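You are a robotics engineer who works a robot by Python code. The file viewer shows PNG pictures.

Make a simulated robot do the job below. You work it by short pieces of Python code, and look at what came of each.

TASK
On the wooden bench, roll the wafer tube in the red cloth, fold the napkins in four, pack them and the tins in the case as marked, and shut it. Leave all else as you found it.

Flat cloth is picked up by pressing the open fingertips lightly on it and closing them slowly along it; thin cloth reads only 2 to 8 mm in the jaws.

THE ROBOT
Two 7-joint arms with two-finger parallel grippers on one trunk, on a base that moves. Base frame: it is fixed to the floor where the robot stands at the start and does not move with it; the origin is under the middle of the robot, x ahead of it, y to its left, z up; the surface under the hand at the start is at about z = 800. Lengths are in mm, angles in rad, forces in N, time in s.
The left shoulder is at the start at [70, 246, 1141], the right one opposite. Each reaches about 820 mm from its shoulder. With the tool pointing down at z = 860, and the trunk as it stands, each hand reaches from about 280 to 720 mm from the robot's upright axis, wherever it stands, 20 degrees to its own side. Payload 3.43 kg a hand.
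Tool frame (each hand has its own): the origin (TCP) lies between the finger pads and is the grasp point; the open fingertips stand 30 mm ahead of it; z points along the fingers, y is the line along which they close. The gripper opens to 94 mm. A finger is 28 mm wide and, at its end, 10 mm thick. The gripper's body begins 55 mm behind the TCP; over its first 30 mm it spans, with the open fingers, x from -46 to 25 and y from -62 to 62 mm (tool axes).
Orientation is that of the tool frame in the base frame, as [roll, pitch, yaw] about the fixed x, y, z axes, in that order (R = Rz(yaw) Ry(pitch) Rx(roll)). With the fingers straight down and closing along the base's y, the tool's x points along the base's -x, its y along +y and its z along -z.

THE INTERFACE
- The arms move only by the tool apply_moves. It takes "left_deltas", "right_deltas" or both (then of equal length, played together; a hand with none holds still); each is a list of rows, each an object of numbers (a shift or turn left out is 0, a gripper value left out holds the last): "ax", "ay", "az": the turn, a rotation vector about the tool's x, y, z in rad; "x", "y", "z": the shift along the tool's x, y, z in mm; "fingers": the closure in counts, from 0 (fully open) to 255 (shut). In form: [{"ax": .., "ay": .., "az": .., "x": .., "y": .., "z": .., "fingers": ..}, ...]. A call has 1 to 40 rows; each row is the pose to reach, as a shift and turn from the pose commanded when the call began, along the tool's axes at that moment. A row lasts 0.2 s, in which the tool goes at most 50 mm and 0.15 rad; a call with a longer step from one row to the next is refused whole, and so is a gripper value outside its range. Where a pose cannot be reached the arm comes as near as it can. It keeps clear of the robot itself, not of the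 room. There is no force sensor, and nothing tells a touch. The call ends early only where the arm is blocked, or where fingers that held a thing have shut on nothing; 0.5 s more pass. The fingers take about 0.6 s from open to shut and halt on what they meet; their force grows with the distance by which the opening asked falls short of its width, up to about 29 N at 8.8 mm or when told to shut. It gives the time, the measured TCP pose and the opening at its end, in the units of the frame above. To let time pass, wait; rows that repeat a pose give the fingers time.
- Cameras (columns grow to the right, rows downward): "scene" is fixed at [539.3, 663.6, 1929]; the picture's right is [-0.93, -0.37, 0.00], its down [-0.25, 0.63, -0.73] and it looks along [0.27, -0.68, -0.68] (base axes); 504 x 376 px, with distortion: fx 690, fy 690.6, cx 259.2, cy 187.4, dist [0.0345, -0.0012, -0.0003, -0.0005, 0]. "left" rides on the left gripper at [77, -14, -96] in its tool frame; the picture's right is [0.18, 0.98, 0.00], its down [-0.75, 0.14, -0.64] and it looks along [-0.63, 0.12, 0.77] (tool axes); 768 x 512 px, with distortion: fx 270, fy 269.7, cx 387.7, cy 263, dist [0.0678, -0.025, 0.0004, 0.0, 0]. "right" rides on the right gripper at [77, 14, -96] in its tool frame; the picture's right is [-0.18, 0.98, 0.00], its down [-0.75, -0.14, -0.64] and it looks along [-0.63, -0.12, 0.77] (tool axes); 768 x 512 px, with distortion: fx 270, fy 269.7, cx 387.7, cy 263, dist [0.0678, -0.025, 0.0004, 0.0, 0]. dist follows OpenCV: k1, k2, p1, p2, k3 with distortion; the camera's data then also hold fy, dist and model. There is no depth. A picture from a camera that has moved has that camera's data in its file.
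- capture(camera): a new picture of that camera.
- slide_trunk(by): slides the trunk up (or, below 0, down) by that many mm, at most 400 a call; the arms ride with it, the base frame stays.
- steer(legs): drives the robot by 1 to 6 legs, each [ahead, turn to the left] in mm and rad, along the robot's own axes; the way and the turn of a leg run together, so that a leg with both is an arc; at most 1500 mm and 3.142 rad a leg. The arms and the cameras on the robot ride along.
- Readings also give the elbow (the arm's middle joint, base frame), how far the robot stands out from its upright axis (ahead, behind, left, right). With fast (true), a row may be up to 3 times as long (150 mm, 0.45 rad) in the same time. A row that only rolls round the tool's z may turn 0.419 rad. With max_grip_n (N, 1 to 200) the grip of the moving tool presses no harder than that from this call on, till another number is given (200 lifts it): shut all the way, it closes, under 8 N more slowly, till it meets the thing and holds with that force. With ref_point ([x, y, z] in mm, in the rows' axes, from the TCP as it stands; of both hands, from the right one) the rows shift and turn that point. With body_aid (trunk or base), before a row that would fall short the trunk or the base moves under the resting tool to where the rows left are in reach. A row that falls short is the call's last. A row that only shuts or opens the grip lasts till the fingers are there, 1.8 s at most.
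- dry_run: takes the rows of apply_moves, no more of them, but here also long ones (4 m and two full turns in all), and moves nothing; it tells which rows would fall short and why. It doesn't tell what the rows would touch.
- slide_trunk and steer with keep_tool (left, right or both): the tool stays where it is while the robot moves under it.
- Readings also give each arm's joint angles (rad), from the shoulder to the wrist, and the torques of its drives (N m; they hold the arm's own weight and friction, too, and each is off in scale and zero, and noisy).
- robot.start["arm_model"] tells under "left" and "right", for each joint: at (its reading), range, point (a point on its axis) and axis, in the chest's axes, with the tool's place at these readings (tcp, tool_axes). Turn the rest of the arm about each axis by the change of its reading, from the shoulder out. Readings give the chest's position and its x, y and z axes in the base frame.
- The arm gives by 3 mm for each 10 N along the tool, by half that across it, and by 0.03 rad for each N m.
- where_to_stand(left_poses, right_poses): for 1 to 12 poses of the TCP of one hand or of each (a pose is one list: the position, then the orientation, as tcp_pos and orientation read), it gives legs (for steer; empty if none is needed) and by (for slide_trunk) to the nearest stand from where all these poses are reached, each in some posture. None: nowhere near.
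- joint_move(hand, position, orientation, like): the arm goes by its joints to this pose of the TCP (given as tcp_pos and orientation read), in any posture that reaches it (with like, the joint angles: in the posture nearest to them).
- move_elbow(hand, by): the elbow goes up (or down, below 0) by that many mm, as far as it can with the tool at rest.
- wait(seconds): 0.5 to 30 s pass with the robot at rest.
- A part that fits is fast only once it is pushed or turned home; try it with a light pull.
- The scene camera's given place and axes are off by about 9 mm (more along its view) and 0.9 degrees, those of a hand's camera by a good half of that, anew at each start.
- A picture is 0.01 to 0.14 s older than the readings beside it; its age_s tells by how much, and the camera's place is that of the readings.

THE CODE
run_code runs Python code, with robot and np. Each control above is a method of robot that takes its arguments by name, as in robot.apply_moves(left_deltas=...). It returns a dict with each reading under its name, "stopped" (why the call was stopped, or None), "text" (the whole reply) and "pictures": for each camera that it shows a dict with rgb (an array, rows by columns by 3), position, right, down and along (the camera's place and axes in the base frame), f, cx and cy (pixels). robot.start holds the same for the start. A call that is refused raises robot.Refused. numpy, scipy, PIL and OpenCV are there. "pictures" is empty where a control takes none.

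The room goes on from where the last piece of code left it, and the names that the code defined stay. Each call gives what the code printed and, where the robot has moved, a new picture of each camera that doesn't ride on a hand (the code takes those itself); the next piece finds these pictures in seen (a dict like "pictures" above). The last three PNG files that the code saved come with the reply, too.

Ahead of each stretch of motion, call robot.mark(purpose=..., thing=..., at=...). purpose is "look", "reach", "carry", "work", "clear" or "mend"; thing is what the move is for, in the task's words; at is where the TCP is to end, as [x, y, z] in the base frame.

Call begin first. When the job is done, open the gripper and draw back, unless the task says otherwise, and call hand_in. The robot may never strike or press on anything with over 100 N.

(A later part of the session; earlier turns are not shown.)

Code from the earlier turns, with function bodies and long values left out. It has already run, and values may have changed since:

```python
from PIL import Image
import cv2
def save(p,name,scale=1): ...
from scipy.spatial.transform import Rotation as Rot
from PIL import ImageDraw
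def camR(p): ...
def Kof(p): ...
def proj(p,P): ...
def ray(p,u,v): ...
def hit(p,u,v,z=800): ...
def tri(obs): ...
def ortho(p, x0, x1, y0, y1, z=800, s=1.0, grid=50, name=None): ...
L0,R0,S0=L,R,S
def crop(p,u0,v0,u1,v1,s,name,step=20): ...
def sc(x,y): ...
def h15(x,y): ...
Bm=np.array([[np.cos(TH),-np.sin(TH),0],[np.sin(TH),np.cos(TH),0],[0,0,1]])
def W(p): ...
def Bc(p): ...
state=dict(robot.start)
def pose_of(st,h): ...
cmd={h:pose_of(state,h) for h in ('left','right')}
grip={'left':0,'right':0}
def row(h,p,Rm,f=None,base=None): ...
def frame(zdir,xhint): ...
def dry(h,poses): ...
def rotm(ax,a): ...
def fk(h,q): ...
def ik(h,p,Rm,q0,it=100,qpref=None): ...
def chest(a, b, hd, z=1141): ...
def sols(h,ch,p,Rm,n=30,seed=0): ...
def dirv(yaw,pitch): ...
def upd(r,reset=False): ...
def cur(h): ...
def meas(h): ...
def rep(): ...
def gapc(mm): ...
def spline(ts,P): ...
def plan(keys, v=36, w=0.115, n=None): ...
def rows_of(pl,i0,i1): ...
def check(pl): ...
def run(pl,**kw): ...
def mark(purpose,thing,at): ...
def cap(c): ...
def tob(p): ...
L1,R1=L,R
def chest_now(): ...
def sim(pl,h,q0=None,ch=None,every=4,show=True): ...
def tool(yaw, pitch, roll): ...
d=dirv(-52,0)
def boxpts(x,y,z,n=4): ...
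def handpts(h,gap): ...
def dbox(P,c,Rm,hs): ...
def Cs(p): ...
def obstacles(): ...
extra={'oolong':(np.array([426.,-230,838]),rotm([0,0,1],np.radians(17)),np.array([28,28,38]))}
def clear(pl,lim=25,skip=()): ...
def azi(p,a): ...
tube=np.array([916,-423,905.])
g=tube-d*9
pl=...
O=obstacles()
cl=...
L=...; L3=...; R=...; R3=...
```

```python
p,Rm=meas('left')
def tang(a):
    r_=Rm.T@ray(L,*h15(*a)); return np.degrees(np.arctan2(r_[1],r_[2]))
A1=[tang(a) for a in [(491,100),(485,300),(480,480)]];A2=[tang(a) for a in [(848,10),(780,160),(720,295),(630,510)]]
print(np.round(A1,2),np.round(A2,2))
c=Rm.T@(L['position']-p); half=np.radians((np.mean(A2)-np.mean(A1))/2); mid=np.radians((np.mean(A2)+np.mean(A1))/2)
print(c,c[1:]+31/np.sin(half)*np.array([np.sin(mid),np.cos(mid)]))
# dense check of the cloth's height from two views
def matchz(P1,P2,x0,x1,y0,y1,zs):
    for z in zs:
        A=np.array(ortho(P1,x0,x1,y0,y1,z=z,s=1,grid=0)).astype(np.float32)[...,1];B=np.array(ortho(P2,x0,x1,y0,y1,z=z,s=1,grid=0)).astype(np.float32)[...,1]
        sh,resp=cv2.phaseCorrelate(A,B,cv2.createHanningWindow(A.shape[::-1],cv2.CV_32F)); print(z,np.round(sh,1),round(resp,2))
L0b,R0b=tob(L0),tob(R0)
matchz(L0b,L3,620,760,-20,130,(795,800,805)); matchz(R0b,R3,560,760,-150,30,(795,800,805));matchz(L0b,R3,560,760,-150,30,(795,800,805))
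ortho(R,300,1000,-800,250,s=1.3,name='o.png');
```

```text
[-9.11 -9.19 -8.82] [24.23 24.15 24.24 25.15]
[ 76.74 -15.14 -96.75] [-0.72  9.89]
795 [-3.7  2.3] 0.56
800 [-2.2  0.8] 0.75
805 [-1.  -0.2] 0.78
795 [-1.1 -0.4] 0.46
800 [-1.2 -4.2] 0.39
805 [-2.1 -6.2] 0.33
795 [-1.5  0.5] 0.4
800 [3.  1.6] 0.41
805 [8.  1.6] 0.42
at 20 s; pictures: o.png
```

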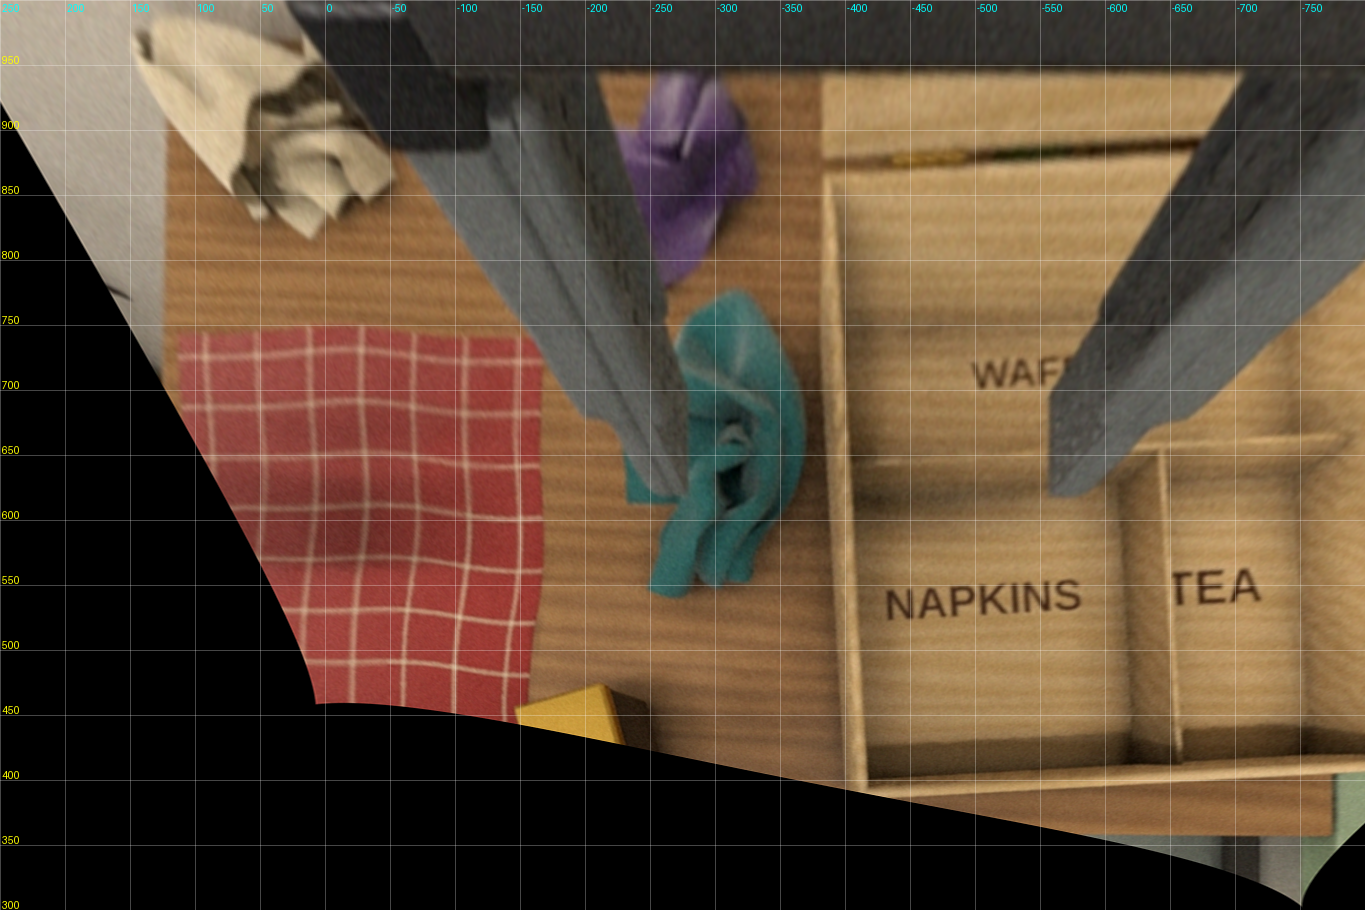

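```python
Rb=tool(-91,90,0)
tp=np.array([568,-27,843.])
pl=plan({'left':[(tp+[-4,3,35],Rb),(tp,Rb)],'right':[([425,-215,985],tool(-115,90,0)),([412,-175,960],Rb)]},v=[30,9])
clear(pl,40)
if check(pl):
    mark('carry','wafer tube',tp); run(pl,max_grip_n=10); rep(); print(state['left_joint torques'])
    L=cap('left');R=cap('right');L4,R4=L,R
    save(L,'l.png',1.5);save(R,'r.png',1.5)
```

```text
clear {('left', 'fing', 'bench'): (13.0, 15), 'hands': (76, 12)}
16 rows: right hand would fall short: row 2, 3, 4, 5, 6, 7, 8, 9, 10, 11, 12, 13, 14, 15, 16 (row 2: the arm would meet the robot's body; short by 18.0 mm and 0.122 rad; another posture of the arm reaches the last pose; with body_aid the robot looks for a place from which the rows are in reach)
at 20 s; pictures: scene
```

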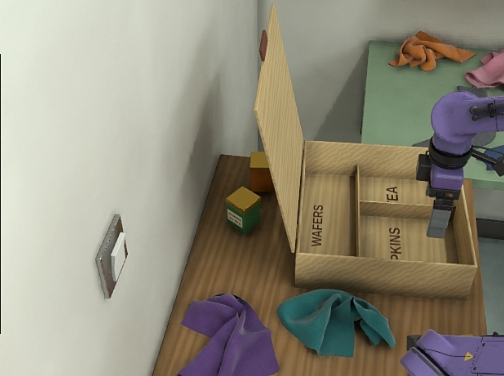

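```python
for h,pp in (('right',[412,-150,950]),('right',[405,-110,830]),('left',[405,75,830])):
    print(h,pp)
    for q,pts in sorted(sols(h,chest_now(),pp,Rb,n=25),key=lambda s:s[1][3][2]): print(q,pts[3].round())
```

```text
right [412, -150, 950]
[ 0.88  0.6   2.16  2.36 -0.61 -2.84  1.23] [ 364. -448.  992.]
[ 0.88  0.6   2.16  2.36 -0.61 -2.84  1.23] [ 364. -448.  992.]
[0.93 0.63 2.12 2.36 0.15 2.69 1.97] [ 369. -455. 1006.]
[0.97 0.65 2.09 2.36 0.23 2.62 2.04] [ 371. -458. 1013.]
[ 1.13  0.71  1.95  2.36 -0.86 -2.37  0.89] [ 379. -472. 1049.]
[1.2  0.73 1.89 2.36 0.6  2.28 2.33] [ 382. -476. 1065.]
[1.87 0.74 1.31 2.36 1.19 1.65 2.67] [ 384. -479. 1201.]
[ 2.12  0.66  1.09  2.36 -0.94 -1.41  0.39] [ 374. -462. 1257.]
[ 2.88 -0.06  0.56  2.36 -0.01 -0.62 -0.7 ] [ 259. -271. 1413.]
[ 2.92 -0.12  0.54  2.36  0.12 -0.61 -0.82] [ 249. -255. 1414.]
right [405, -110, 830]
[ 0.35  0.37  2.21  2.21 -1.29 -2.84  0.9 ] [ 272. -388.  886.]
[ 0.55  0.49  2.04  2.21 -0.23  2.52  1.93] [ 312. -417.  920.]
[0.85 0.58 1.79 2.21 0.21 2.18 2.33] [ 358. -440.  977.]
[ 0.88  0.59  1.77  2.21 -1.4  -2.15  0.71] [ 362. -441.  982.]
[ 1.33  0.59  1.38  2.21 -1.4  -1.73  0.64] [ 408. -441. 1074.]
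[ 1.56  0.53  1.19  2.21 -1.38 -1.51  0.6 ] [ 423. -428. 1127.]
[ 2.32 -0.09  0.63  2.21 -1.04 -0.5   0.21] [ 387. -262. 1319.]
left [405, 75, 830]
[ 0.53  0.82  2.12  2.37  0.08  2.26 -1.13] [287. 384. 963.]
[ 0.8   0.9   1.86  2.37  0.33  2.04 -0.89] [ 316.  398. 1007.]
[ 0.95  0.92  1.72  2.37  0.44  1.93 -0.79] [ 329.  402. 1030.]
[ 1.26  0.92  1.43  2.37  0.62  1.73 -0.63] [ 352.  402. 1076.]
[ 1.59  0.86  1.12  2.37 -1.46 -1.5  -2.73] [ 374.  390. 1131.]
[ 1.68  0.83  1.03  2.37  0.87  1.42 -0.41] [ 380.  384. 1149.]
[ 1.82  0.76  0.9   2.37  0.97  1.3  -0.34] [ 389.  371. 1178.]
[-1.13  2.52 -2.41  2.37  1.12  1.08 -0.22] [ 398.  340. 1226.]
[ 2.18  0.42  0.58  2.37 -1.41 -0.82 -2.83] [ 400.  292. 1276.]
[ 2.37  0.09  0.43  2.37 -1.27 -0.42 -2.98] [ 385.  202. 1330.]
[ 2.38  0.06  0.43  2.37  1.69  0.39 -0.06] [ 383.  194. 1333.]
[ 2.47 -0.14  0.37  2.37 -0.88 -0.19  2.9 ] [ 363.  138. 1347.]
[ 2.55 -0.35  0.34  2.37  0.75 -0.15  1.37] [ 336.   79. 1349.]
[ 2.49 -0.2   0.36  2.37 -0.52 -0.14  2.55] [ 355.  119. 1349.]
[ 2.51 -0.23  0.36  2.37 -0.29 -0.12  2.33] [ 352.  112. 1349.]
at 20 s; pictures: none, as the robot has not moved
```

```python
pl=plan({'left':[(tp+[-4,3,35],Rb),(tp,Rb)]},v=[34,10])
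if check(pl):
    mark('carry','wafer tube',tp); run(pl,max_grip_n=10); rep(); print(state['left_joint torques'])
    L=cap('left');R=cap('right');L4,R4=L,R
    save(L,'l.png',1.5);save(R,'r.png',1.5)
def jsim(h,q1,n=16):
    c,C=chest_now(); q0=np.array(state[h+'_joint angles']); o=[]
    for s in np.linspace(0,1,n):
        P,Q,pts,_=fk(h,q0+(q1-q0)*s); o.append((C@P+c,C@Q,grip[h]))
    return {h:o}
def jtarget(h,p,Rm,like):
    c,C=chest_now(); q,e1,e2,pts=ik(h,C.T@(np.array(p)-c),C.T@Rm,like,qpref=np.array(like)); print('q',q,'err',round(e1,1),'elbow',(pts[3]@C.T+c).round()); return q
qr=jtarget('right',[420,-185,975],Rb,[2.25,0.6,1.0,2.3,-0.9,-1.3,0.35])
js=jsim('right',qr); print(np.array([o[0] for o in js['right']]).round()); clear(js,60)
```

```text
9 rows: every row is in reach
left p [567.7 -27.5 843.4] cmd [568. -27. 843.] z [ 0. -0. -1.] x [-0.02 -1.   -0.  ] gap 61.4 q [ 2.24 -0.26  0.4   1.64 -0.1  -0.7   2.42] elb [ 397.  102. 1293.]
right p [ 495.1 -388.2 1072. ] cmd [ 494.8 -388.  1072.3] z [ 0. -0. -1.] x [-1.    0.01 -0.  ] gap 94.0 q [ 2.96 -0.3  -0.4   2.1   0.73 -1.2  -0.25] elb [ 238. -231. 1412.]
t 22.1 base [ 93. -56.] -0.3 chest [  92.  -57. 1141.] stopped None
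[14.11, 3.23, 1.1, -5.93, 0.03, 0.04, -0.01]
q [ 2.32  0.77  0.97  2.39 -0.83 -1.4   0.24] err 0.0 elbow [ 336. -489. 1281.]
[[ 495. -388. 1072.]
 [ 477. -371. 1039.]
 [ 458. -354. 1013.]
 [ 439. -338.  992.]
 [ 421. -323.  976.]
 [ 406. -308.  963.]
 [ 393. -295.  954.]
 [ 384. -282.  948.]
 [ 377. -270.  943.]
 [ 374. -257.  941.]
 [ 375. -244.  940.]
 [ 378. -231.  942.]
 [ 384. -218.  946.]
 [ 394. -206.  952.]
 [ 406. -195.  962.]
 [ 420. -185.  975.]]
clear {('right', 'fing', 'caseL'): (35.7, 4), ('right', 'fing', 'caseF'): (40.7, 5), ('right', 'fing', 'oolong'): (13.5, 10)}
at 22 s; pictures: scene, l.png, r.png
```

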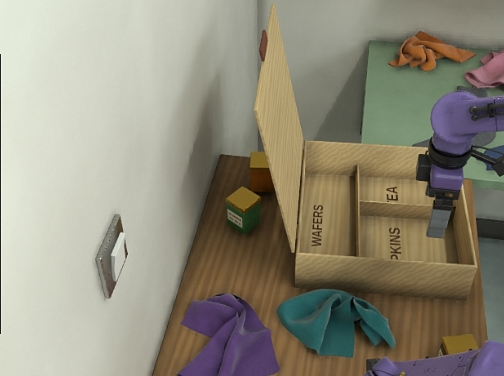

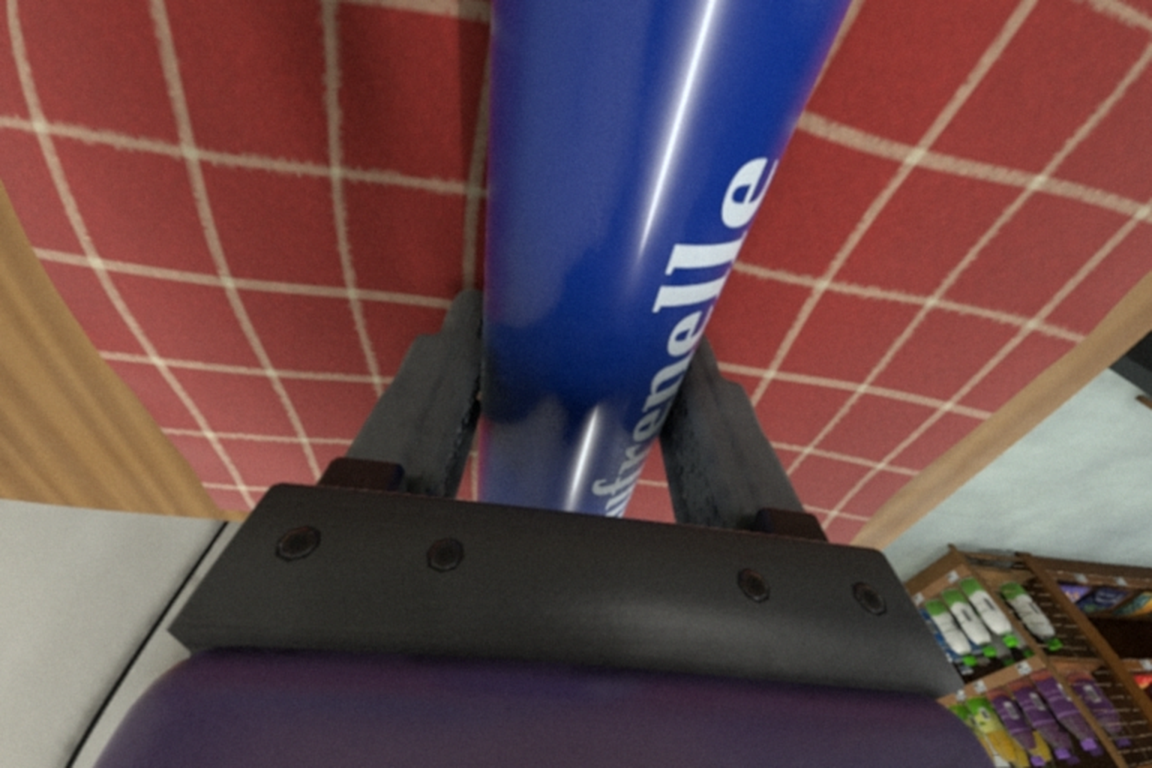

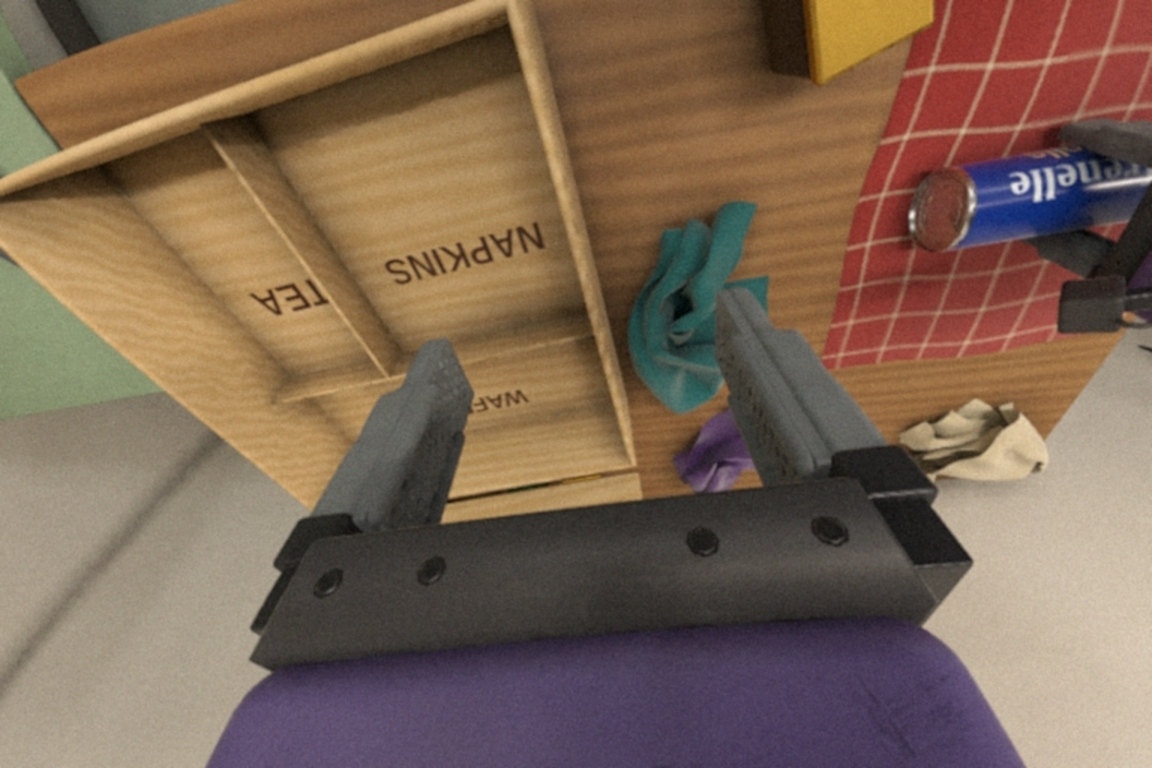

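```python
from scipy import ndimage as ndi
from scipy.optimize import least_squares
def crosses(p):
    s=2;x0,x1,y0,y1=360,770,-190,150
    im=np.array(ortho(p,x0,x1,y0,y1,z=802,s=s,grid=0)).astype(np.float32)+1
    g=np.log(im[...,1]); red=(im[...,0]>1.55*im[...,1])&(im[...,0]>1.55*im[...,2])&(im[...,1]<1.35*im[...,2]+8)
    hv=-ndi.gaussian_filter(g,(4,14),order=(2,0)); vv=-ndi.gaussian_filter(g,(14,4),order=(0,2))
    sc_=np.sqrt(np.clip(hv,0,None)*np.clip(vv,0,None))
    mx=(ndi.maximum_filter(sc_,41)==sc_)&(sc_>0.002); out=[]
    for v,u in zip(*np.nonzero(mx)):
        if min(u,v)<26 or v>=g.shape[0]-26 or u>=g.shape[1]-26: continue
        if not all(red[v+dv,u+du] for dv in(-22,22) for du in (-22,22)): continue
        f=lambda a,b,c:0.5*(a-c)/(a-2*b+c)
        dv=f(*hv[v-1:v+2,u]);du=f(*vv[v,u-1:u+2])
        if abs(dv)>2 or abs(du)>2: continue
        P=np.array([x1-(v+dv+.5)/s,y1-(u+du+.5)/s,802]); out.append((P,proj(p,P)))
    return out
pics=[('left',0,L0b),('right',0,R0b),('left',1,L1),('left',2,L3),('right',2,R3),('left',2,L4)]
cr=[crosses(p) for _,_,p in pics]; print([len(c) for c in cr])
pts=[];obs=[]
for i,c in enumerate(cr):
    for P,uv in c:
        j=next((j for j,Q in enumerate(pts) if np.linalg.norm(Q-P)<16),None)
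        if j is None: pts.append(P); j=len(pts)-1
        obs.append((i,j,uv))
pts=np.array(pts); print(len(pts),len(obs))
def corr(p,dl,se=None):
    p=dict(p); M=camR(p).T; pos=p['position']+M@dl[:3]; M=M@Rot.from_rotvec(dl[3:]).as_matrix()
    if se is not None:
        Z=rotm([0,0,1],se[2]); pos=Z@pos+[se[0],se[1],0]; M=Z@M
    p['position']=pos;p['right'],p['down'],p['along']=M.T; return p
def resid(x):
    dl={'left':x[:6],'right':x[6:12]}; se=[x[12:15],x[15:18],np.zeros(3)]; z=x[18]; P=np.c_[x[19:].reshape(-1,2),np.full(len(pts),z)]
    r_=[]
    for i,(h,s,p) in enumerate(pics):
        o=[k for k in obs if k[0]==i]
        if o: r_.append(((proj(corr(p,dl[h],se[s]),P[[k[1] for k in o]])-np.array([k[2] for k in o]))/0.5).ravel())
    pr=np.r_[x[:3]/3,x[3:6]/.006,x[6:9]/3,x[9:12]/.006,x[12:14]/1.5,x[14]/.002,x[15:17]/1.5,x[17]/.002,(z-802)/5]
    return np.r_[np.concatenate(r_),pr]
x0=np.r_[np.zeros(18),802,pts[:,:2].ravel()]
so=least_squares(resid,x0,loss='soft_l1',x_scale='jac'); x=so.x
np.set_printoptions(precision=4,suppress=True)
print(x[:6],x[6:12],x[12:18],x[18]); print('rms px',np.sqrt(np.mean(resid(x0)[:-19]**2))*.5,np.sqrt(np.mean(so.fun[:-19]**2))*.5)
print('sd',np.sqrt(np.diag(np.linalg.inv(so.jac.T@so.jac)))[:19])
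np.set_printoptions(precision=2,suppress=True)
```

```text
[157, 88, 31, 36, 99, 48]
153 459
[ 1.1373  0.0582  0.6328  0.0022 -0.0011  0.0004] [ 0.6327 -6.1895 -2.4162 -0.0097  0.0077  0.0075] [ 0.4015 -1.3572  0.002  -1.1887  0.452  -0.0002] 804.1530022639432
rms px 5.954801649903514 5.5105954486494175
sd [0.5707 1.604  1.8922 0.0013 0.0023 0.0019 0.9875 2.2125 2.1535 0.0024 0.0025 0.0026 0.2989 0.7005 0.001  1.0266 0.9498 0.0013 2.4359]
at 22 s; pictures: none, as the robot has not moved
```

```python
def crosses(p,name=None):
    s=2;x0,x1,y0,y1=360,770,-190,150
    I=ortho(p,x0,x1,y0,y1,z=802,s=s,grid=0)
    im=np.array(I).astype(np.float32)+1
    g=np.log(im[...,1]); red=(im[...,0]>1.55*im[...,1])&(im[...,0]>1.55*im[...,2])&(im[...,1]<1.35*im[...,2]+8)
    hv=-ndi.gaussian_filter(g,(4,14),order=(2,0)); vv=-ndi.gaussian_filter(g,(14,4),order=(0,2))
    sc_=np.minimum(hv,vv)
    mx=(ndi.maximum_filter(sc_,61)==sc_)&(sc_>0.005); out=[]; D=ImageDraw.Draw(I)
    for v,u in zip(*np.nonzero(mx)):
        if min(u,v)<26 or v>=g.shape[0]-26 or u>=g.shape[1]-26: continue
        if not all(red[v+dv,u+du] for dv in(-22,22) for du in (-22,22)): continue
        f=lambda a,b,c:0.5*(a-c)/(a-2*b+c)
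        dv=f(*hv[v-1:v+2,u]);du=f(*vv[v,u-1:u+2])
        if abs(dv)>2 or abs(du)>2: continue
        P=np.array([x1-(v+dv+.5)/s,y1-(u+du+.5)/s,802]); out.append((P,proj(p,P))); D.ellipse([u-5,v-5,u+5,v+5],outline=(0,255,0))
    return out,I
cc=[crosses(p) for _,_,p in pics]; cr=[c[0] for c in cc]; print([len(c) for c in cr])
M=Image.new('RGB',(680*3,820*2))
for i,c in enumerate(cc): M.paste(c[1],(680*(i%3),820*(i//3)))
M.resize((1360,1093)).save('m.png')
pts=[];obs=[]
for i,c in enumerate(cr):
    for P,uv in c:
        j=next((j for j,Q in enumerate(pts) if np.linalg.norm(Q-P)<14),None)
        if j is None: pts.append(P); j=len(pts)-1
        obs.append((i,j,uv))
pts=np.array(pts); print(len(pts),len(obs))
x0=np.r_[np.zeros(18),802,pts[:,:2].ravel()]
so=least_squares(resid,x0,loss='soft_l1',x_scale='jac'); x=so.x
np.set_printoptions(precision=4,suppress=True)
print(x[:6],x[6:12],x[12:18],x[18]); print('rms px',np.sqrt(np.mean(resid(x0)[:-19]**2))*.5,np.sqrt(np.mean(so.fun[:-19]**2))*.5)
print('sd',np.sqrt(np.diag(np.linalg.inv(so.jac.T@so.jac)))[:19])
np.set_printoptions(precision=2,suppress=True)
```

```text
[49, 17, 11, 16, 29, 15]
60 137
[ 1.2546 -1.4623  0.7948 -0.0003 -0.0016 -0.0003] [-0.2625 -2.0791 -5.5301 -0.0037  0.0042  0.0038] [ 0.3007 -0.5039  0.0005 -0.3778 -0.0371 -0.0004] 803.3922550098526
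rms px 2.3900370923324856 0.08314795299530267
sd [0.5399 1.659  1.9645 0.0012 0.0022 0.0017 0.9908 2.0956 2.3975 0.0027 0.0025 0.0026 0.3064 0.6482 0.0011 0.9043 0.971  0.0014 2.5378]
at 22 s; pictures: m.png
```

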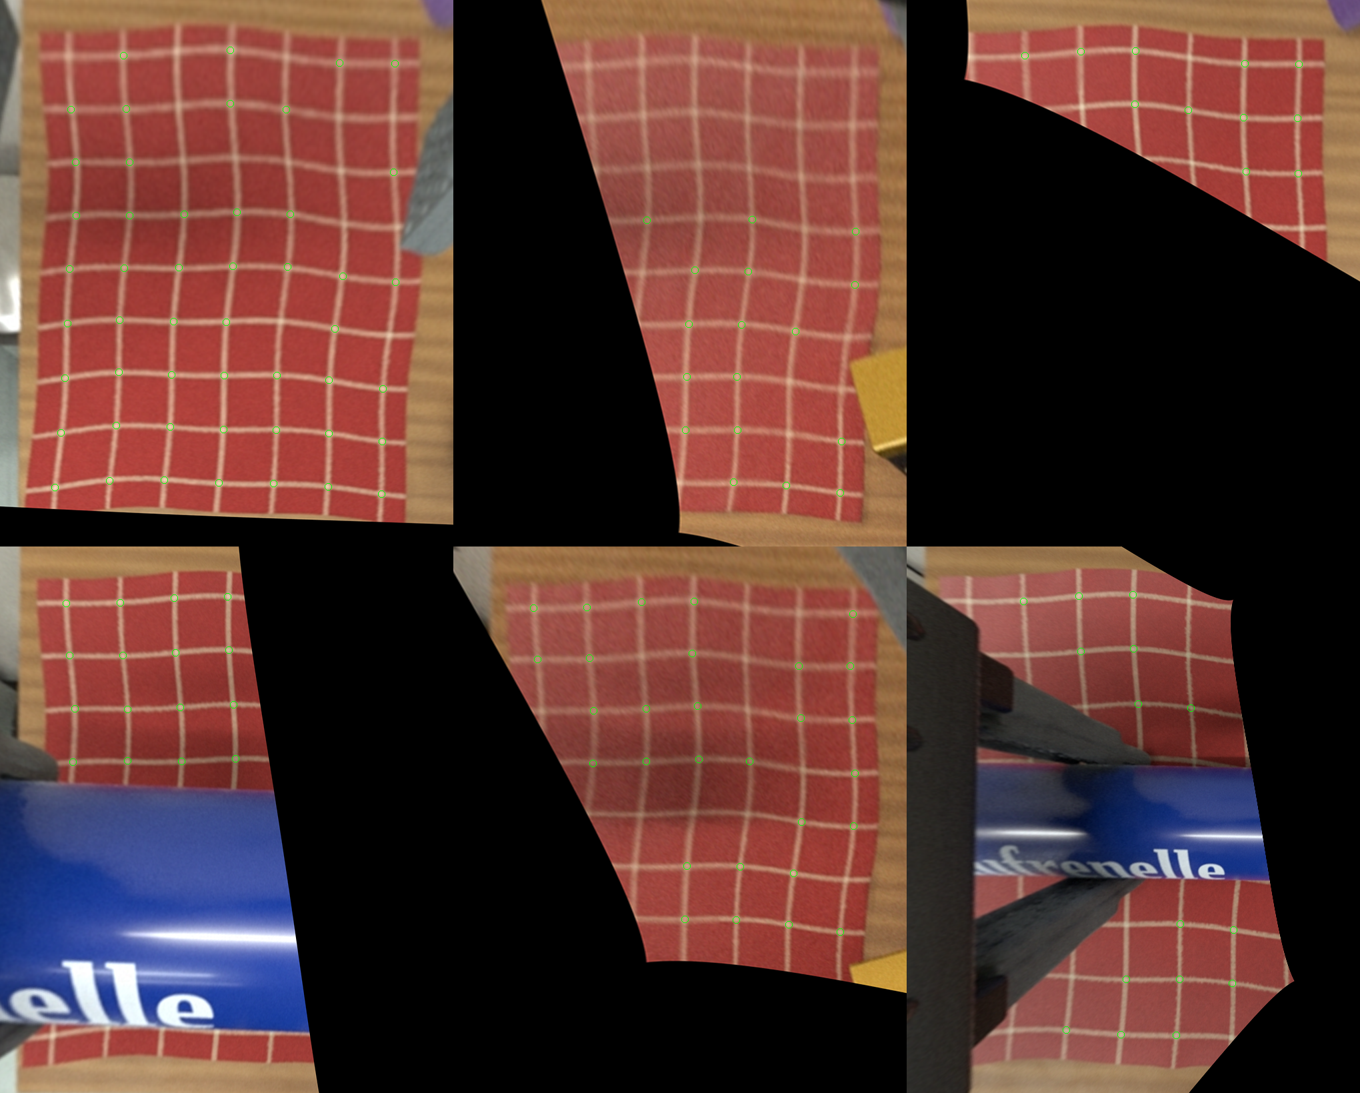

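```python
CAL={'left':x[:6].copy(),'right':x[6:12].copy()}
def cap(c):
    p=tob(robot.capture(camera=c)['pictures'][c])
    if c in CAL: p['raw']=dict(p); p=corr(p,CAL[c])
    return p
mark('clear','wafer tube',tp+[0,0,85])
pl=plan({'left':[(None,None,76),(tp+[0,0,85],None,76)]},v=28,n=[2,0]); run(pl); rep()
Lb=tool(89,90,0)
ql=jtarget('left',[420,75,940],Lb,[2.2,0.65,1.0,2.35,-0.9,-1.3,0.35])
js=jsim('left',ql); print(np.array([o[0] for o in js['left']]).round()); clear(js,60)
qr=jtarget('right',[425,-165,1000],Rb,[2.35,0.55,0.9,2.3,-0.8,-1.3,0.3])
js=jsim('right',qr); print(np.array([o[0] for o in js['right']]).round()); clear(js,60)
L=cap('left');save(L,'l.png',1.5)
```

```text
left p [567.8 -27.3 928.4] cmd [568. -27. 928.] z [ 0. -0. -1.] x [-0.02 -1.   -0.  ] gap 76.3 q [ 2.44 -0.18  0.48  1.7  -0.03 -0.89  2.46] elb [ 365.  124. 1340.]
right p [ 495.  -388.1 1072.1] cmd [ 494.8 -388.  1072.3] z [ 0. -0. -1.] x [-1.    0.01 -0.  ] gap 94.0 q [ 2.96 -0.3  -0.4   2.09  0.73 -1.2  -0.25] elb [ 238. -231. 1412.]
t 24.2 base [ 93. -56.] -0.3 chest [  92.  -56. 1141.] stopped None
q [ 2.22  0.79  0.93  2.41 -0.98 -1.36  0.24] err 0.0 elbow [ 352.  377. 1261.]
[[568. -28. 929.]
 [551. -17. 924.]
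 [535.  -7. 921.]
 [519.   2. 918.]
 [505.  10. 917.]
 [491.  18. 917.]
 [479.  25. 917.]
 [467.  32. 918.]
 [457.  39. 919.]
 [448.  45. 921.]
 [440.  51. 923.]
 [434.  56. 926.]
 [429.  61. 929.]
 [425.  66. 932.]
 [422.  71. 936.]
 [420.  75. 940.]]
clear {}
q [ 2.42  0.67  0.97  2.33 -0.7  -1.37  0.19] err 0.0 elbow [ 333. -464. 1312.]
[[ 495. -388. 1072.]
 [ 480. -370. 1043.]
 [ 465. -352. 1019.]
 [ 449. -334. 1000.]
 [ 434. -318.  985.]
 [ 421. -302.  973.]
 [ 410. -287.  965.]
 [ 402. -273.  959.]
 [ 396. -259.  956.]
 [ 392. -245.  955.]
 [ 392. -231.  956.]
 [ 394. -217.  959.]
 [ 398. -203.  965.]
 [ 405. -189.  974.]
 [ 414. -176.  985.]
 [ 425. -165. 1000.]]
clear {('right', 'fing', 'caseL'): (45.2, 4), ('right', 'fing', 'caseF'): (57.2, 5), ('right', 'fing', 'oolong'): (31.4, 9)}
at 24 s; pictures: scene, l.png
```

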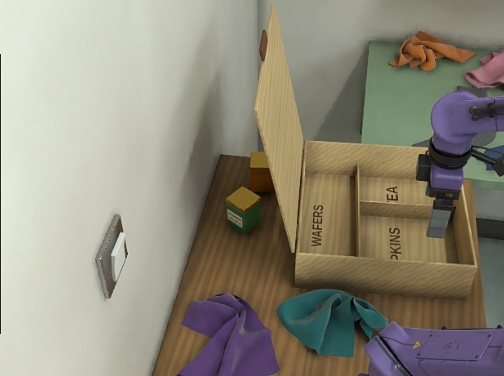

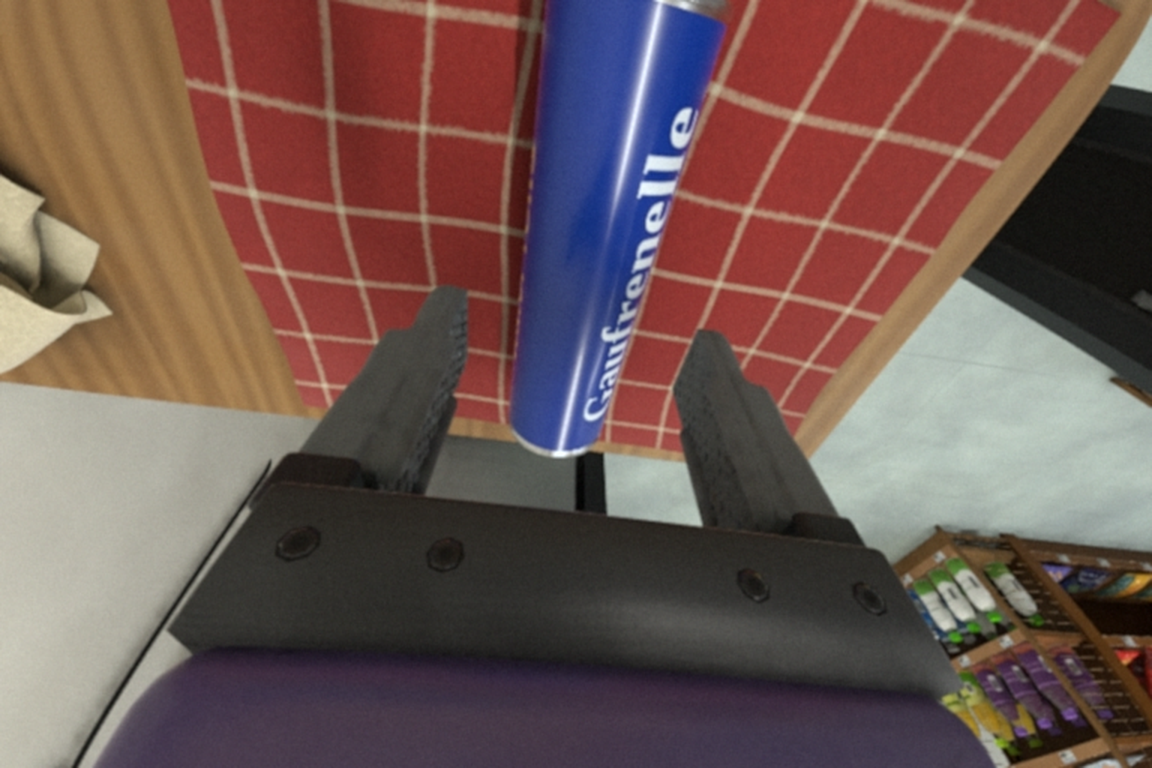

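```python
extra['tube']=(np.array([568.,-21,834]),np.eye(3),np.array([31,100,31]))
ql=jtarget('left',[420,72,950],Lb,[2.2,0.65,1.0,2.35,-0.9,-1.3,0.35])
res=clear(jsim('left',ql),60)
def jmove(h,p,Rm,q):
    r=robot.joint_move(hand=h,position=[float(v) for v in W(p)],orientation=[float(v) for v in Rot.from_matrix(Bm@Rm).as_euler('xyz')],like=[float(v) for v in q]); upd(r); cmd[h]=(W(p),Bm@Rm)
    if r['stopped']: print(r['text']); upd(r,True)
if all(v[0]>15 for v in res.values()):
    mark('reach','red cloth',[405,72,832]); jmove('left',[420,72,950],Lb,ql)
    mark('reach','red cloth',[405,-100,832]); jmove('right',[425,-165,1000],Rb,qr); rep()
    L=cap('left');R=cap('right');L5,R5=L,R
    save(L,'l.png',1.5);save(R,'r.png',1.5)
    M=Image.new('RGB',(1400,900)); M.paste(ortho(L,330,780,-200,150,z=803,s=2),(0,0)); M.paste(ortho(R,330,780,-200,150,z=803,s=2),(700,0)); M.save('m.png')
```

```text
q [ 2.24  0.78  0.95  2.41 -0.94 -1.38  0.24] err 0.0 elbow [ 350.  375. 1266.]
clear {('left', 'fing', 'tube'): (18.0, 4)}
left p [420.3  72.2 950. ] cmd [420.  72. 950.] z [-0. -0. -1.] x [ 0.02  1.   -0.  ] gap 76.3 q [ 2.22  0.8   0.97  2.41 -0.94 -1.4   0.25] elb [ 351.  378. 1260.]
right p [ 425.5 -164.5 1000. ] cmd [ 425. -165. 1000.] z [ 0. -0. -1.] x [-0.02 -1.    0.  ] gap 94.0 q [ 2.47  0.64  0.92  2.33 -0.68 -1.32  0.15] elb [ 328. -457. 1323.]
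t 29.4 base [ 93. -56.] -0.3 chest [  92.  -56. 1141.] stopped None
at 29 s; pictures: scene, l.png, r.png, m.png
```

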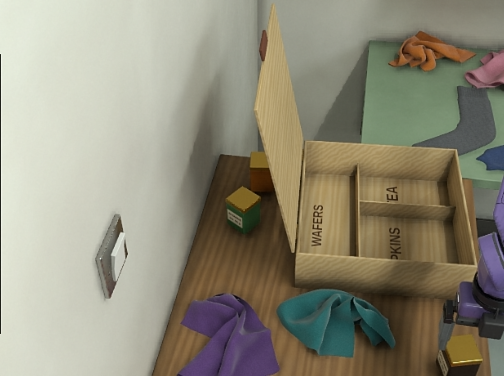

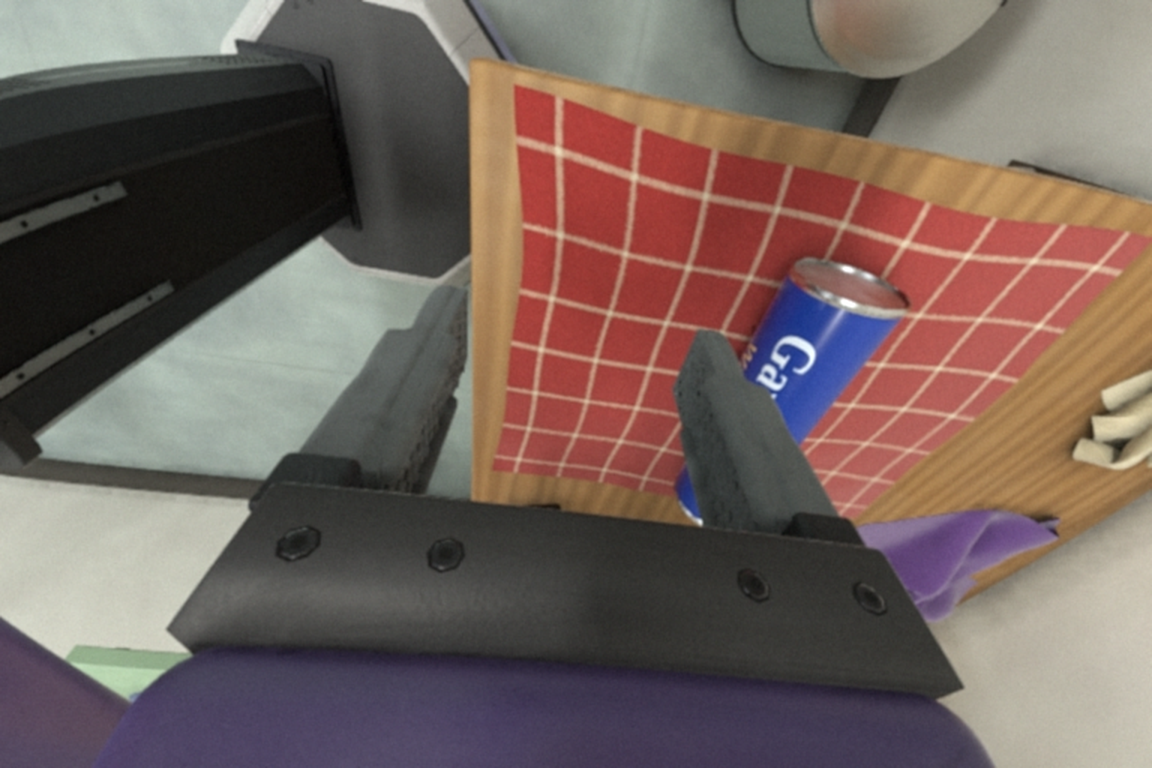

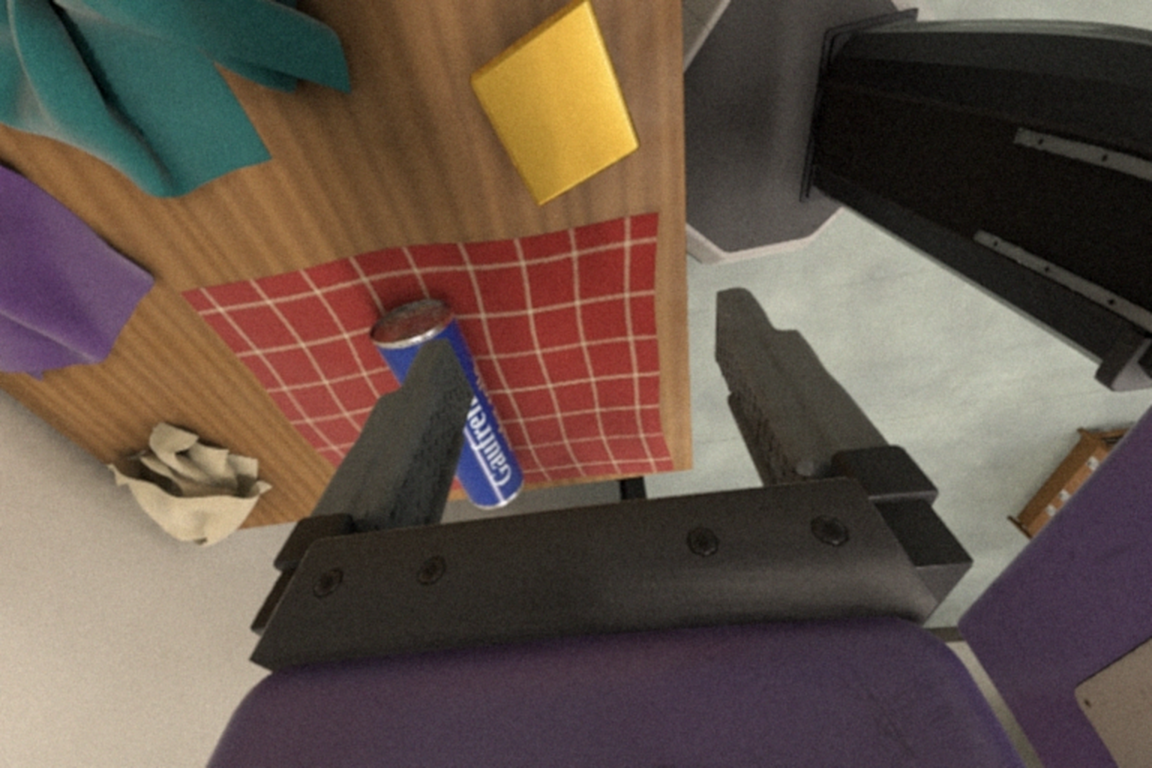

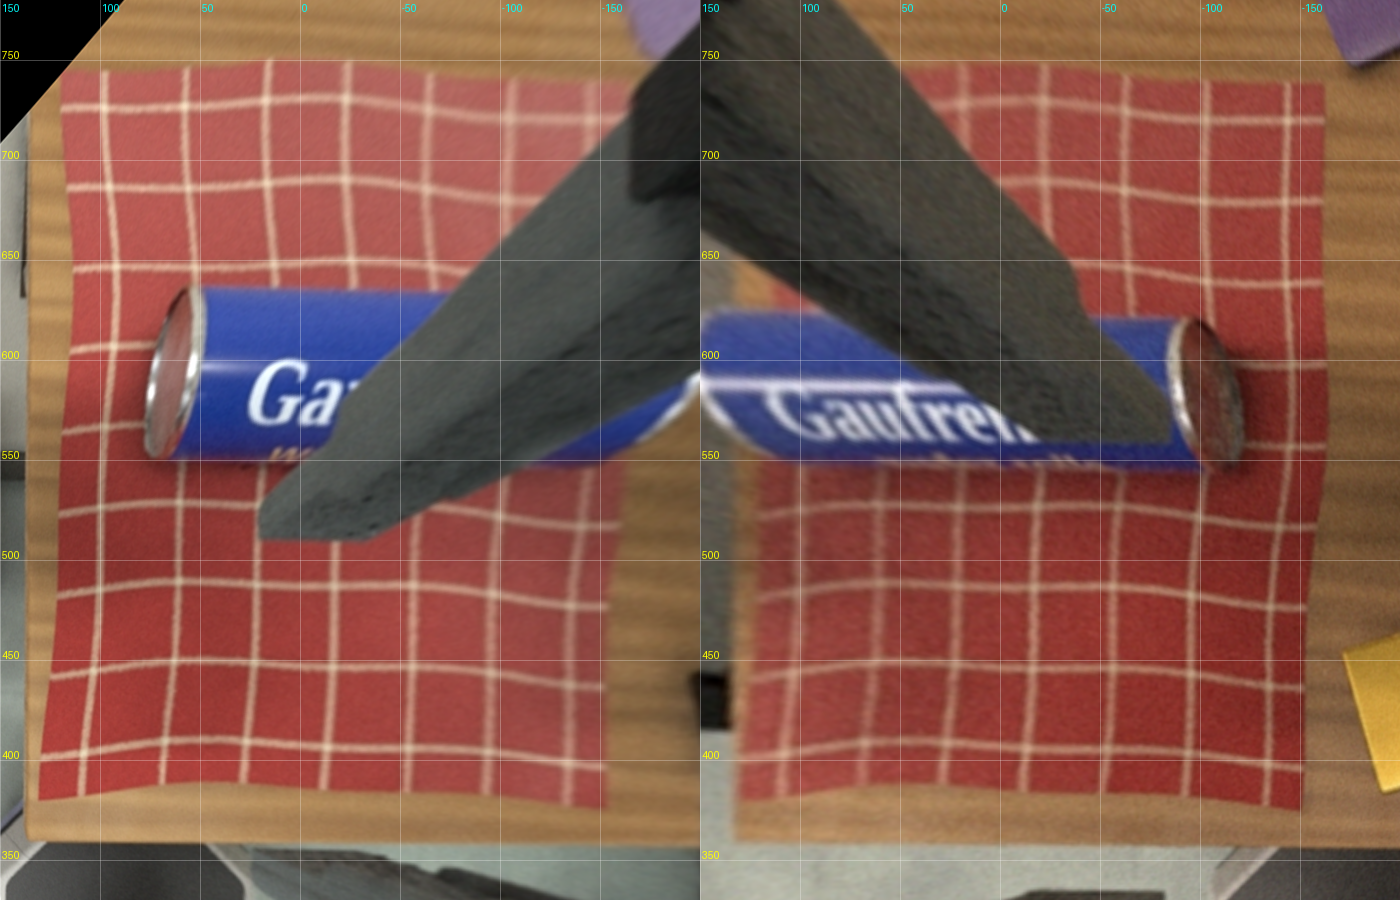

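```python
pL=np.array([415,68,831.]);pR=np.array([409,-96,831.])
pl=plan({'left':[(pL+[0,0,22],None,42),(pL,None,42)],'right':[(pR+[0,0,22],None,42),(pR,None,42)]},v=[34,7])
clear(pl,40)
if check(pl):
    mark('reach','red cloth',pL); run(pl,max_grip_n=20); rep(); print(state['left_joint torques'],state['right_joint torques'])
    L=cap('left');R=cap('right')
    save(L,'l.png',1.5);save(R,'r.png',1.5)
```

```text
clear {('left', 'fing', 'bench'): (1.0, 8), ('right', 'fing', 'bench'): (1.0, 8), ('right', 'cam', 'oolong'): (37.1, 8), 'hands': (52, 4)}
9 rows: every row is in reach
left p [415.1  68.4 831.3] cmd [415.  68. 831.] z [ 0.  0. -1.] x [0.02 1.   0.  ] gap 41.9 q [ 1.91  0.67  0.83  2.33 -1.41 -1.19  0.36] elb [ 399.  349. 1203.]
right p [408.9 -95.7 831.4] cmd [409. -96. 831.] z [ 0. -0. -1.] x [-0.02 -1.    0.  ] gap 42.0 q [ 2.07  0.16  0.81  2.18 -1.23 -0.9   0.45] elb [ 424. -331. 1261.]
t 31.6 base [ 93. -56.] -0.3 chest [  92.  -56. 1140.] stopped None
[10.36, -0.82, 5.25, 0.19, 0.06, 0.11, -0.02] [12.37, 1.67, 4.1, -0.9, 0.0, -0.08, 0.02]
at 32 s; pictures: scene, l.png, r.png
```

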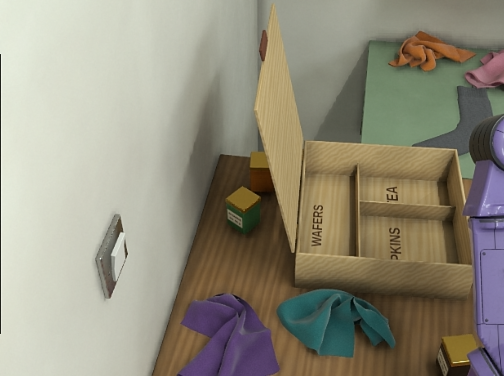

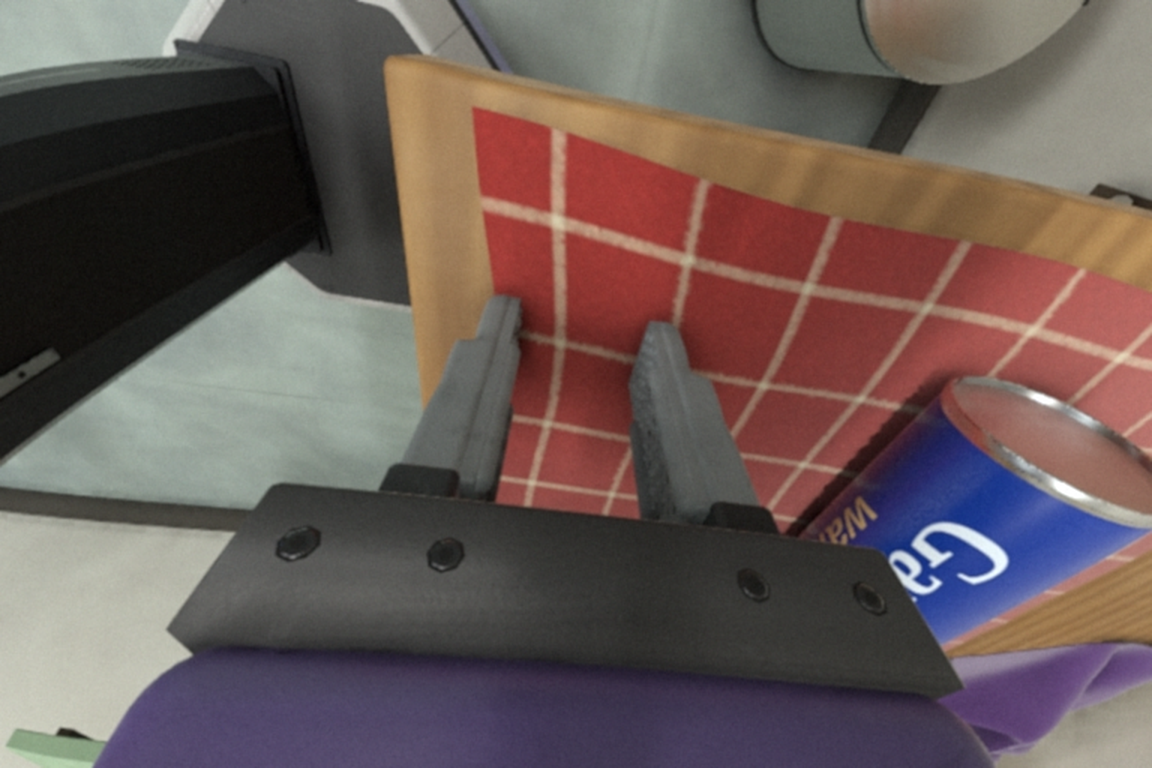

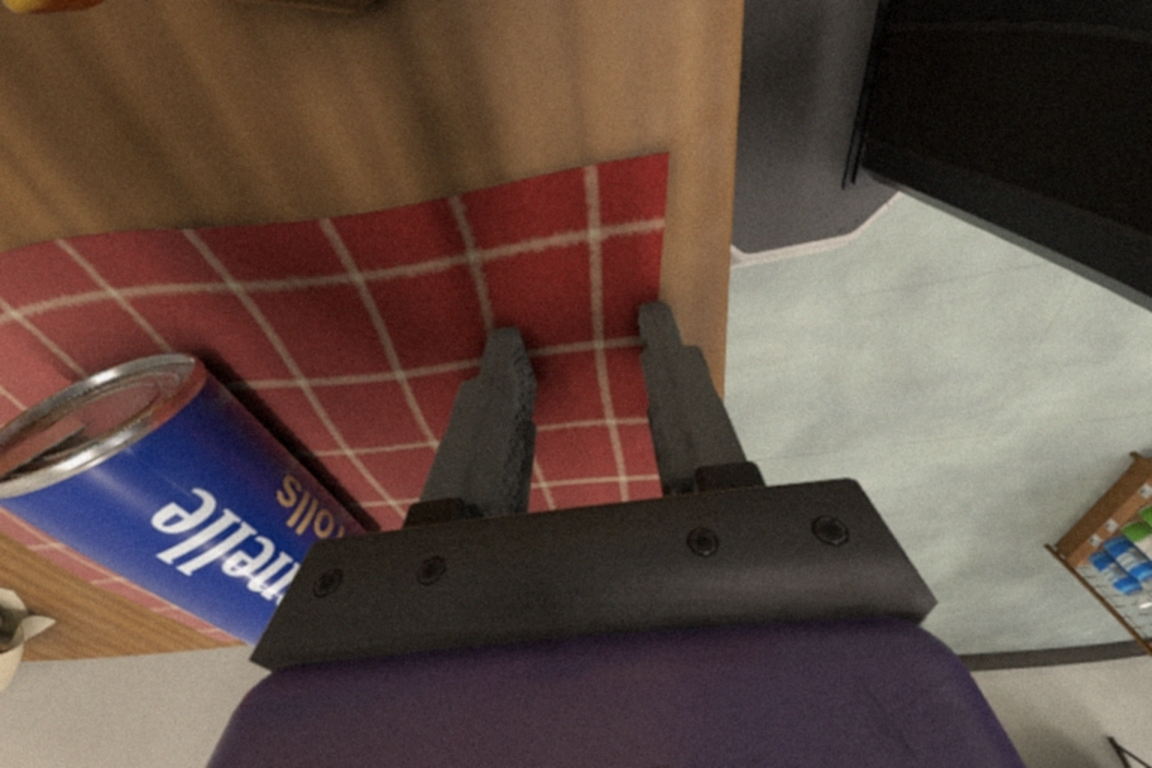

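```python
mark('work','red cloth',pL-[0,0,2])
run(plan({'left':[(pL-[0,0,2],None)],'right':[(pR-[0,0,2],None)]})); rep(); print(state['left_joint torques'],state['right_joint torques'])
```

```text
left p [415.1  68.4 831.2] cmd [415.  68. 829.] z [ 0.  0. -1.] x [0.02 1.   0.  ] gap 41.9 q [ 1.91  0.67  0.83  2.33 -1.41 -1.19  0.36] elb [ 399.  349. 1203.]
right p [409.  -95.6 831.2] cmd [409. -96. 829.] z [ 0. -0. -1.] x [-0.02 -1.    0.  ] gap 41.9 q [ 2.07  0.16  0.81  2.17 -1.23 -0.89  0.45] elb [ 424. -331. 1260.]
t 32.0 base [ 93. -56.] -0.3 chest [  92.  -56. 1140.] stopped None
[8.51, -1.57, 4.28, 0.15, 0.19, 0.27, -0.05] [11.12, 1.47, 3.55, -0.9, 0.17, 0.07, -0.02]
at 32 s; pictures: scene
```

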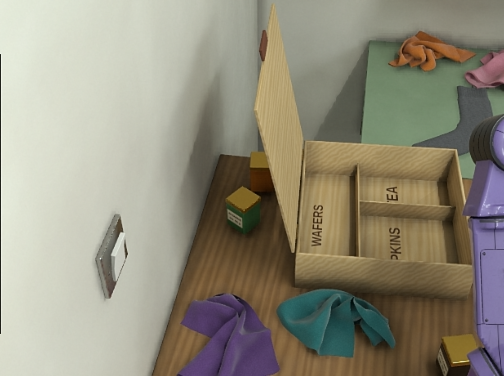

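```python
def pinch_plan(spec,g0,n=6):
    # spec: {hand: shift vector over the whole closing}
    pl={}
    for h,sh in spec.items():
        p,Rm=cur(h); o=[]
        for i in range(1,n+1):
            gp=g0+(14-g0)*i/n
            o.append((p+np.array(sh)*(g0-gp)/(g0-3),Rm,gapc(gp)))
        o+= [(p+np.array(sh),Rm,255.)]*3
        pl[h]=o
    return pl
mark('work','red cloth',pL+[18,0,0])
run(pinch_plan({'left':[18,0,0.5],'right':[18,0,0.5]},42),max_grip_n=20); rep()
L=cap('left');R=cap('right')
save(L,'l.png',1.5);save(R,'r.png',1.5)
```

```text
left p [431.4  67.3 831.2] cmd [433.   68.  829.5] z [-0. -0. -1.] x [ 0.02  1.   -0.  ] gap 0.0 q [ 1.91  0.66  0.84  2.28 -1.37 -1.18  0.29] elb [ 400.  349. 1202.]
right p [426.2 -95.7 831.1] cmd [427.  -96.  829.5] z [-0.  0. -1.] x [-0.01 -1.   -0.  ] gap 2.0 q [ 2.05  0.18  0.81  2.12 -1.18 -0.91  0.36] elb [ 425. -336. 1255.]
t 34.2 base [ 93. -56.] -0.3 chest [  91.  -56. 1140.] stopped None
at 34 s; pictures: scene, l.png, r.png
```

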